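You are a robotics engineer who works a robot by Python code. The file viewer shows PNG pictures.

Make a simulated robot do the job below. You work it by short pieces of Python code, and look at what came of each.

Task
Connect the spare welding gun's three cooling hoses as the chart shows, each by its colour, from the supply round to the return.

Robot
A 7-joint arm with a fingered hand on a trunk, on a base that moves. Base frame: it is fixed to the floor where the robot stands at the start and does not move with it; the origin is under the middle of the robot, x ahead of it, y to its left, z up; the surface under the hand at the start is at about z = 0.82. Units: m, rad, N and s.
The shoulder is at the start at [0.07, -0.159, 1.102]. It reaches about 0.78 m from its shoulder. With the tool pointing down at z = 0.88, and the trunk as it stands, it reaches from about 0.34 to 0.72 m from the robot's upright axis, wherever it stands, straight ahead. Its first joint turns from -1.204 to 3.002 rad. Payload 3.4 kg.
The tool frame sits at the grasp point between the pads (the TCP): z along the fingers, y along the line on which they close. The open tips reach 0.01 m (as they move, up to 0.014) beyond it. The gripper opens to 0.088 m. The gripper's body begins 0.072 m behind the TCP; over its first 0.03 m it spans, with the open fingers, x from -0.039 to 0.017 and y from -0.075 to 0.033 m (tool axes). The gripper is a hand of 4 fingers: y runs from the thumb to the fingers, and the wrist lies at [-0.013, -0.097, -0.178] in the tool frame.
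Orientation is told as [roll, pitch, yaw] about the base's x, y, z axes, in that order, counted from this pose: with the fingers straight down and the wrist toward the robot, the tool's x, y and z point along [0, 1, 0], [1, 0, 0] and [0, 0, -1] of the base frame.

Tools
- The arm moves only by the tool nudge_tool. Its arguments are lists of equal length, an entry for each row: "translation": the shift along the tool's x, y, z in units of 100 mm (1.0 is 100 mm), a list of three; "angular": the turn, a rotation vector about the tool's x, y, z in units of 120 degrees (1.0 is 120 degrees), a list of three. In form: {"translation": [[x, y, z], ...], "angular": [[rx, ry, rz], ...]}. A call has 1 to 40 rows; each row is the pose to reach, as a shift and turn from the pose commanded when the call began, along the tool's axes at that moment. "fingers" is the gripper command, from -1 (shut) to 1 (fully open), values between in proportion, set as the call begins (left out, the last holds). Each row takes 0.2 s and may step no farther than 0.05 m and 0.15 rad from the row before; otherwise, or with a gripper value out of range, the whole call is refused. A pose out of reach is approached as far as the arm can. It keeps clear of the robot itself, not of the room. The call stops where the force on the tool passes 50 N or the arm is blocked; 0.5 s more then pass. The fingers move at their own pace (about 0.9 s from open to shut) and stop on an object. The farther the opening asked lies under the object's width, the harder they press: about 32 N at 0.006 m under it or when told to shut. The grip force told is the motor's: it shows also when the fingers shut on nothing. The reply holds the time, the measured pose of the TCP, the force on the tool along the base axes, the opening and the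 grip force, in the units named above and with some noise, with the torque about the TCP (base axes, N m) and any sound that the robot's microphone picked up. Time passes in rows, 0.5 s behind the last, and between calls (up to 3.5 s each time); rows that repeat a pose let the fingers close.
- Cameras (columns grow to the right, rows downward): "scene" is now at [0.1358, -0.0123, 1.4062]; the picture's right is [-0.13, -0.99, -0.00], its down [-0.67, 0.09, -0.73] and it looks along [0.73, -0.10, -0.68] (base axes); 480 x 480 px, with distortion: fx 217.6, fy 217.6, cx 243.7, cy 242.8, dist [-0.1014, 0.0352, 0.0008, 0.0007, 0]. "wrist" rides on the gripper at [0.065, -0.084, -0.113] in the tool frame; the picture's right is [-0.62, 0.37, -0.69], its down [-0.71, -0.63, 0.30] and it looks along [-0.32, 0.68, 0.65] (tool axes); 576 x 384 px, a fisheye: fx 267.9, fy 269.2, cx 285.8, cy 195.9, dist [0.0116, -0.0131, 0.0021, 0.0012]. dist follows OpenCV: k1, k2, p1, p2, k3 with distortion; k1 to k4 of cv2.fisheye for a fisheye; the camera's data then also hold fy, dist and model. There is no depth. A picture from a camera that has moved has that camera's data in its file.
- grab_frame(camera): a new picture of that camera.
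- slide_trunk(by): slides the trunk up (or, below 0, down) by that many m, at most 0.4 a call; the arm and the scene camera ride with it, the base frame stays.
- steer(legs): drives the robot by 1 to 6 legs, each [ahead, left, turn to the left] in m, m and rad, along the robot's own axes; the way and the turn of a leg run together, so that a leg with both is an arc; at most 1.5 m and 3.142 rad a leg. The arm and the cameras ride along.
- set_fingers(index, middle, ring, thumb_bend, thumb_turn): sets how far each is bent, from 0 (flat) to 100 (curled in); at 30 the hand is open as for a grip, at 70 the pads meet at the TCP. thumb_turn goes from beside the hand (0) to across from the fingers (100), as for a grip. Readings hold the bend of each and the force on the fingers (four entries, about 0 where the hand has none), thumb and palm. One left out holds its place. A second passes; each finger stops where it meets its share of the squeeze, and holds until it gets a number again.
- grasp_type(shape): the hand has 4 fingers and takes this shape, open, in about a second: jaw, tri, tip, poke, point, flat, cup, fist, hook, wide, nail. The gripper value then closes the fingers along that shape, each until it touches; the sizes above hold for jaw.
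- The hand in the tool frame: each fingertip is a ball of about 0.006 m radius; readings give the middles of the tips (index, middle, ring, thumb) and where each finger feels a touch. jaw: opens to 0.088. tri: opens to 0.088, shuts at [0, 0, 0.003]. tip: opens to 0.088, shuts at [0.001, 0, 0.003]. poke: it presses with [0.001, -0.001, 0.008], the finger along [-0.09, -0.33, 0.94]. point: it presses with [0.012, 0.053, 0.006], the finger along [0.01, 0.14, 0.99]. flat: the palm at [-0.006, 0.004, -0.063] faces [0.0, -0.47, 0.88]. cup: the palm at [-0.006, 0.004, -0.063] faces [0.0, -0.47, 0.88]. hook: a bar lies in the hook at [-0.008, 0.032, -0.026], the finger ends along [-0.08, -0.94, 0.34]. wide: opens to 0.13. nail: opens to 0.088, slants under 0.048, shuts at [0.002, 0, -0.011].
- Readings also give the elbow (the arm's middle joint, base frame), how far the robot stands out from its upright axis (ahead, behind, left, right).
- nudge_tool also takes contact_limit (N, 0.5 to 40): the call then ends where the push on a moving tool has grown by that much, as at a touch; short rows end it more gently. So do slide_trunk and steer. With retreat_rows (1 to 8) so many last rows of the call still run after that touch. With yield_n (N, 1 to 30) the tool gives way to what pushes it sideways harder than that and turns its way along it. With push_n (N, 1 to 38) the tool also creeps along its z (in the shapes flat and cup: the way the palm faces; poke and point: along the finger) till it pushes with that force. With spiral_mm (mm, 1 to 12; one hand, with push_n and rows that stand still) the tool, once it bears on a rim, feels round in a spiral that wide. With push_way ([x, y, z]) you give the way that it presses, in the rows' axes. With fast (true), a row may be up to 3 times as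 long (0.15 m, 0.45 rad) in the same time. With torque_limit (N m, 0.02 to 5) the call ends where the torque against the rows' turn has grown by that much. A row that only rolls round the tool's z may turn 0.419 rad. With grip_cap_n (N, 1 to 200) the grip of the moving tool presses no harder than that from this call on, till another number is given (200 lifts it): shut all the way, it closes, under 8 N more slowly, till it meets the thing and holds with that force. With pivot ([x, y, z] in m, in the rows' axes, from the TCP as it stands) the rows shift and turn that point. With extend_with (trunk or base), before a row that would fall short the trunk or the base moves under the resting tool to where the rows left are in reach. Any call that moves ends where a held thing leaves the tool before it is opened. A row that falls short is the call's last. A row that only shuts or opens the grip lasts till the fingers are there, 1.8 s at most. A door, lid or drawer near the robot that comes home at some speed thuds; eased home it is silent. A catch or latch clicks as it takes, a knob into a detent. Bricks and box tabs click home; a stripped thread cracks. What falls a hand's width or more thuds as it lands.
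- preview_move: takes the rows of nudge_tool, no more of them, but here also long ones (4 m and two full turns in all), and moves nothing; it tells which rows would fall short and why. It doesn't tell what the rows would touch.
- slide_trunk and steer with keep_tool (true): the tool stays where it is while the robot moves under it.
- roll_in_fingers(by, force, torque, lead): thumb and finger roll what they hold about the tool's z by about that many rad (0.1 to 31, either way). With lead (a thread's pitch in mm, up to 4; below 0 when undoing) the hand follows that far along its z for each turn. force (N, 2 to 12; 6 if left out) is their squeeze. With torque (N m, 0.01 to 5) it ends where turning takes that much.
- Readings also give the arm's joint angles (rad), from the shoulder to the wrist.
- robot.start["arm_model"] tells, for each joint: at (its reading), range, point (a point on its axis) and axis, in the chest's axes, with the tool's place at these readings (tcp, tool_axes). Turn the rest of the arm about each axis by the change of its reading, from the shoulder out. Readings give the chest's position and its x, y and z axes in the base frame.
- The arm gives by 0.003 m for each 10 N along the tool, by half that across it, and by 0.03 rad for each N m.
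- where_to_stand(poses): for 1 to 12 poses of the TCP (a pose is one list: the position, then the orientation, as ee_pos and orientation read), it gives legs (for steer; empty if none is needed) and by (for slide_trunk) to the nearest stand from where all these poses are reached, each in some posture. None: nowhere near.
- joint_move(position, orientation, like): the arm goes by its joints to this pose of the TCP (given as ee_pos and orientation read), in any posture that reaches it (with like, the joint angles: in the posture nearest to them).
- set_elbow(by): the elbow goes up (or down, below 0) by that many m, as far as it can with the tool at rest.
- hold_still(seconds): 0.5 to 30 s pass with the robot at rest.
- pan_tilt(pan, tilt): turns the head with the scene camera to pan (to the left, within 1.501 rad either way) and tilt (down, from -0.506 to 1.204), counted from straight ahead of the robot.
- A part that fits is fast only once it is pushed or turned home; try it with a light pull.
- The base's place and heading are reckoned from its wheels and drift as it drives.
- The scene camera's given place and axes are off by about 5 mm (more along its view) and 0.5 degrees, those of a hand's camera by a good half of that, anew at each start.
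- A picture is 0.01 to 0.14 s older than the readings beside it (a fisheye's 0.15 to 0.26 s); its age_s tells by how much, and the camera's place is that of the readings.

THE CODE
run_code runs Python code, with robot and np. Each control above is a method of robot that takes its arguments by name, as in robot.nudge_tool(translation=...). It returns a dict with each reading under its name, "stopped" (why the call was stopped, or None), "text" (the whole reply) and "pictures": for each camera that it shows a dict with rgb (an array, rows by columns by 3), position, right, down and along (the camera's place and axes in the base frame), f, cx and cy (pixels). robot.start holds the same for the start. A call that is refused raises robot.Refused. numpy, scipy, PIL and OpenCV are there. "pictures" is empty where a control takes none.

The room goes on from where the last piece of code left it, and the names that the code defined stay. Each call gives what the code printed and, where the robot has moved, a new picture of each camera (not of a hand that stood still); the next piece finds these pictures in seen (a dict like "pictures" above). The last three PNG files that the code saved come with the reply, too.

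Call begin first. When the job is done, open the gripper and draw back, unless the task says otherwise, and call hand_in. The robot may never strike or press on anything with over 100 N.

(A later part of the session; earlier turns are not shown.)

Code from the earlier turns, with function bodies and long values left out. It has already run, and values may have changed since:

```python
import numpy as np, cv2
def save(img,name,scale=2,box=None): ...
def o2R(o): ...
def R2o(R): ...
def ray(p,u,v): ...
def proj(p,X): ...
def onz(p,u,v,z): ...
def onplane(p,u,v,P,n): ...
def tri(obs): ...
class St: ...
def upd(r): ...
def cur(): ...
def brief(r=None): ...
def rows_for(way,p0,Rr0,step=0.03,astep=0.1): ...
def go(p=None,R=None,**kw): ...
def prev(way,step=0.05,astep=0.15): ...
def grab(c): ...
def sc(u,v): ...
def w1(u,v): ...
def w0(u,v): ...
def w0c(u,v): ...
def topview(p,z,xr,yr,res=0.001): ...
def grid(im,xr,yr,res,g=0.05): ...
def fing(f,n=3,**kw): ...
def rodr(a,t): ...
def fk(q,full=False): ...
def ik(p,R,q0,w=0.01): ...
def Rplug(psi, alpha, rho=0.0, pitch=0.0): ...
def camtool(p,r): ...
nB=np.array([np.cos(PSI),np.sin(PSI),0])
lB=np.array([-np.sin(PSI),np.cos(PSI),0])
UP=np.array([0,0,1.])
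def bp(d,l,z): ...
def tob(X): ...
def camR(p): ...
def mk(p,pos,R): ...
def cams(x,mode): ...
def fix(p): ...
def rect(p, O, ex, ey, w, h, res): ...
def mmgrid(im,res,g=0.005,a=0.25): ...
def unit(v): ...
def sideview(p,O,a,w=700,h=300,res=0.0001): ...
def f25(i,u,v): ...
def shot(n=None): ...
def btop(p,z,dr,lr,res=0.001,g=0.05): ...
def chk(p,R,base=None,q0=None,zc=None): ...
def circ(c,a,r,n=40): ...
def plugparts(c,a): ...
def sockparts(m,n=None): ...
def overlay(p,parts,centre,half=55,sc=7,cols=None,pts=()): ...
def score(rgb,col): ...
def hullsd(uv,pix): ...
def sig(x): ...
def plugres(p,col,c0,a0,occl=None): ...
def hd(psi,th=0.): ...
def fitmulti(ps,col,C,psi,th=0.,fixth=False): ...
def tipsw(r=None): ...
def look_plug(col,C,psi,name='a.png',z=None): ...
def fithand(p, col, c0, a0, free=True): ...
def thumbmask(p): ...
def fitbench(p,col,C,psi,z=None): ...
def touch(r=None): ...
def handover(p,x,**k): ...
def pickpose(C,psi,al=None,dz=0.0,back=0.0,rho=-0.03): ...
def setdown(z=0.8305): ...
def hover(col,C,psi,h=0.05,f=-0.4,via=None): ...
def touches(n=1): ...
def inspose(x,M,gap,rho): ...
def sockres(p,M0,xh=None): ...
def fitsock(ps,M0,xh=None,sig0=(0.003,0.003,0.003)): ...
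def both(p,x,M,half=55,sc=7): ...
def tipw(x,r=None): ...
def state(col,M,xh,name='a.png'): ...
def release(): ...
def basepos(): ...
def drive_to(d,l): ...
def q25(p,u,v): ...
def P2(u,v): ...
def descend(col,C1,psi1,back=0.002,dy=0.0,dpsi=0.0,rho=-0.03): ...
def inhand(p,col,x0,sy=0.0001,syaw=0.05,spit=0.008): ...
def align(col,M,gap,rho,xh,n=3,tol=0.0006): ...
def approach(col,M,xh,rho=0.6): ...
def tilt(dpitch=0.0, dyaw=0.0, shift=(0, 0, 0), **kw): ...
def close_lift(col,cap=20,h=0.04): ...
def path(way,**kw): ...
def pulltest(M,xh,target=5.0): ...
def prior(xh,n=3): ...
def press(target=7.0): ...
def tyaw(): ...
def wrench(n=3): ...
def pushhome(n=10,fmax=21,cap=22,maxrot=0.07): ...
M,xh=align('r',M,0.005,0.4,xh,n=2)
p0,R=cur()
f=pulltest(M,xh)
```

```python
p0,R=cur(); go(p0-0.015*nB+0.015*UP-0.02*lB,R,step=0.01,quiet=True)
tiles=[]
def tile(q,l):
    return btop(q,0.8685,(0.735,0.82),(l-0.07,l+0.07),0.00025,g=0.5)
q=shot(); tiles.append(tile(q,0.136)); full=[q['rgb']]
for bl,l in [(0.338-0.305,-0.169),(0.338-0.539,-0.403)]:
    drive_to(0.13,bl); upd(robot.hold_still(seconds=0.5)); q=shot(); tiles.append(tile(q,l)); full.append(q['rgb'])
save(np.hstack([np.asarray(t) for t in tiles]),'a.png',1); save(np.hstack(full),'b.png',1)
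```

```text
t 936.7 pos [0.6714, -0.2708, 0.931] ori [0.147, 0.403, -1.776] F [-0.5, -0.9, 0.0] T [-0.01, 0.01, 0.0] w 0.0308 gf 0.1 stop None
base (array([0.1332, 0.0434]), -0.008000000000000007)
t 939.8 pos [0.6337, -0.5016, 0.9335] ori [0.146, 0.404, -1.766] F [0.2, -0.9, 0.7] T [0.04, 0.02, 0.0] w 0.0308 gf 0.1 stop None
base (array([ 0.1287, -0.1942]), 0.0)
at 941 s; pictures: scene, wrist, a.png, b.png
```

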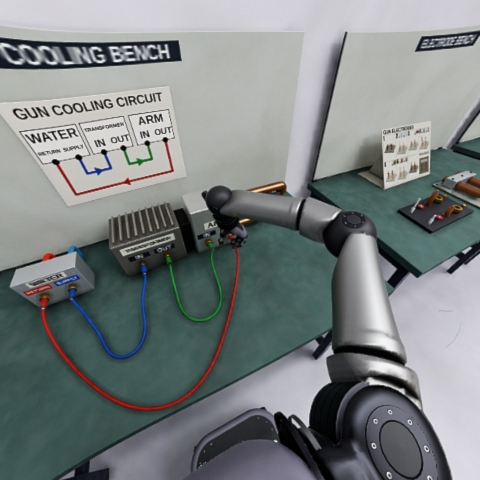

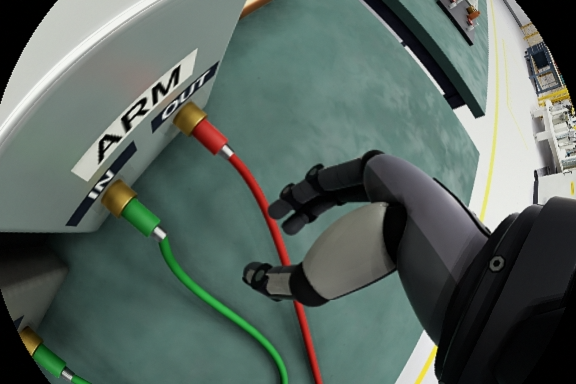

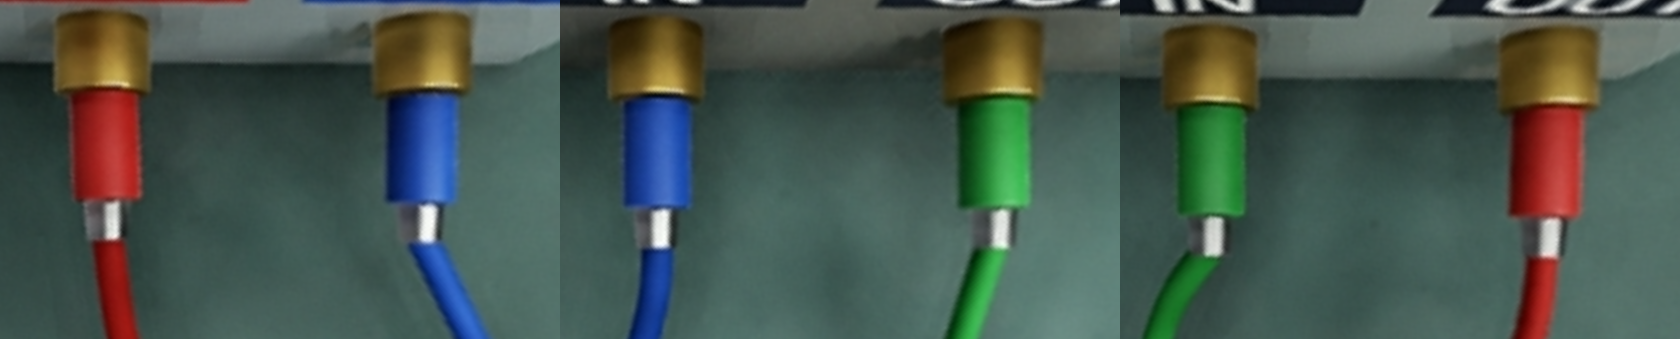

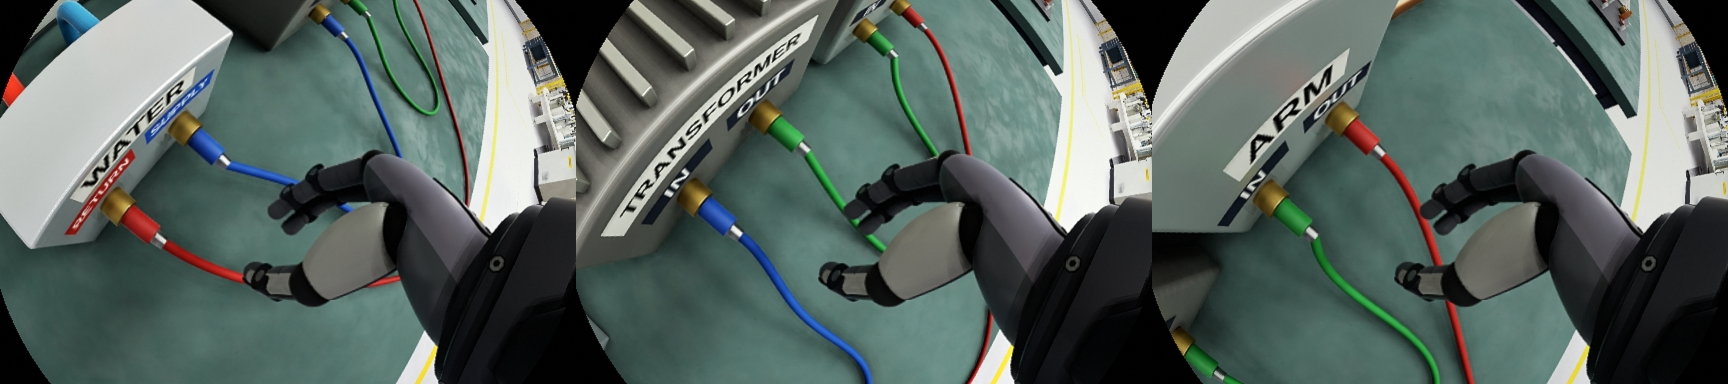

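```python
p0,R=cur(); go(p0-0.10*nB+0.07*UP-0.06*lB,R,step=0.02)
fing(1,5)
drive_to(-0.05,-0.19)
upd(robot.pan_tilt(pan=0.05,tilt=0.7))
upd(robot.hold_still(seconds=3))
s=grab('scene'); save(s['rgb'],'a.png',2); brief()
```

```text
t 942.8 pos [0.5258, -0.5439, 1.0004] ori [0.149, 0.401, -1.769] F [0.1, -0.8, -1.1] T [-0.03, -0.02, 0.03] w 0.0308 gf 0.1 stop None
   > joints allow a turn about the tool's z of: [4.189, -1.745]
t 951.0 pos [0.348, -0.5118, 1.0] ori [0.149, 0.401, -1.767] F [-0.1, 1.1, -0.2] T [-0.01, 0.02, 0.03] w 0.0811 gf 0.0 stop None
base (array([-0.0533, -0.1867]), 0.006000000000000005)
t 955.3 pos [0.3476, -0.5116, 1.0002] ori [0.149, 0.401, -1.767] F [-0.2, 0.2, 0.5] T [0.02, 0.01, -0.04] w 0.0811 gf 0.0 stop None
   > mean force: [-0.1, 0.04, 0.13]
at 955 s; pictures: scene, wrist, a.png
```

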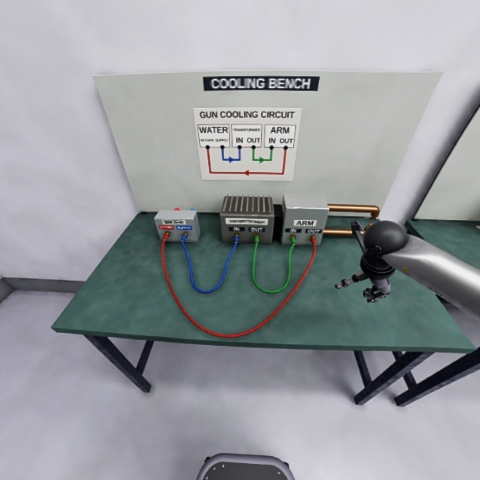

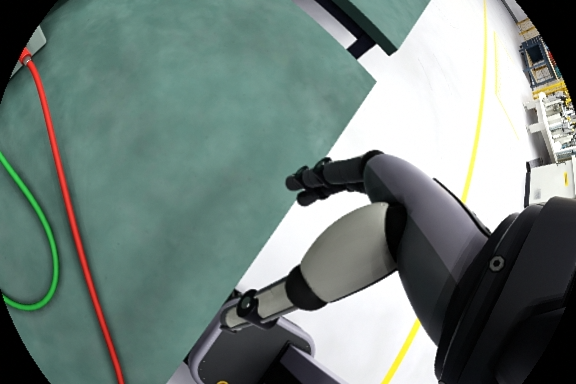

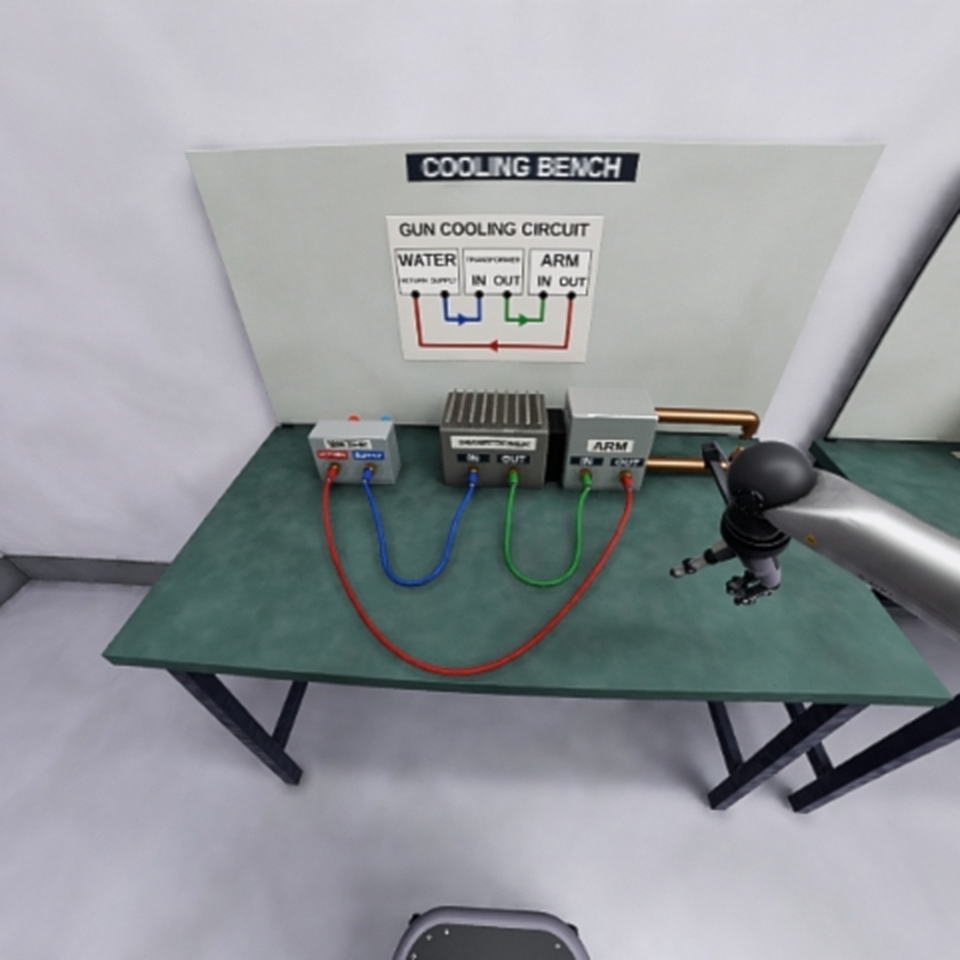

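Request:
hand_in()

```text
Handed in.
```

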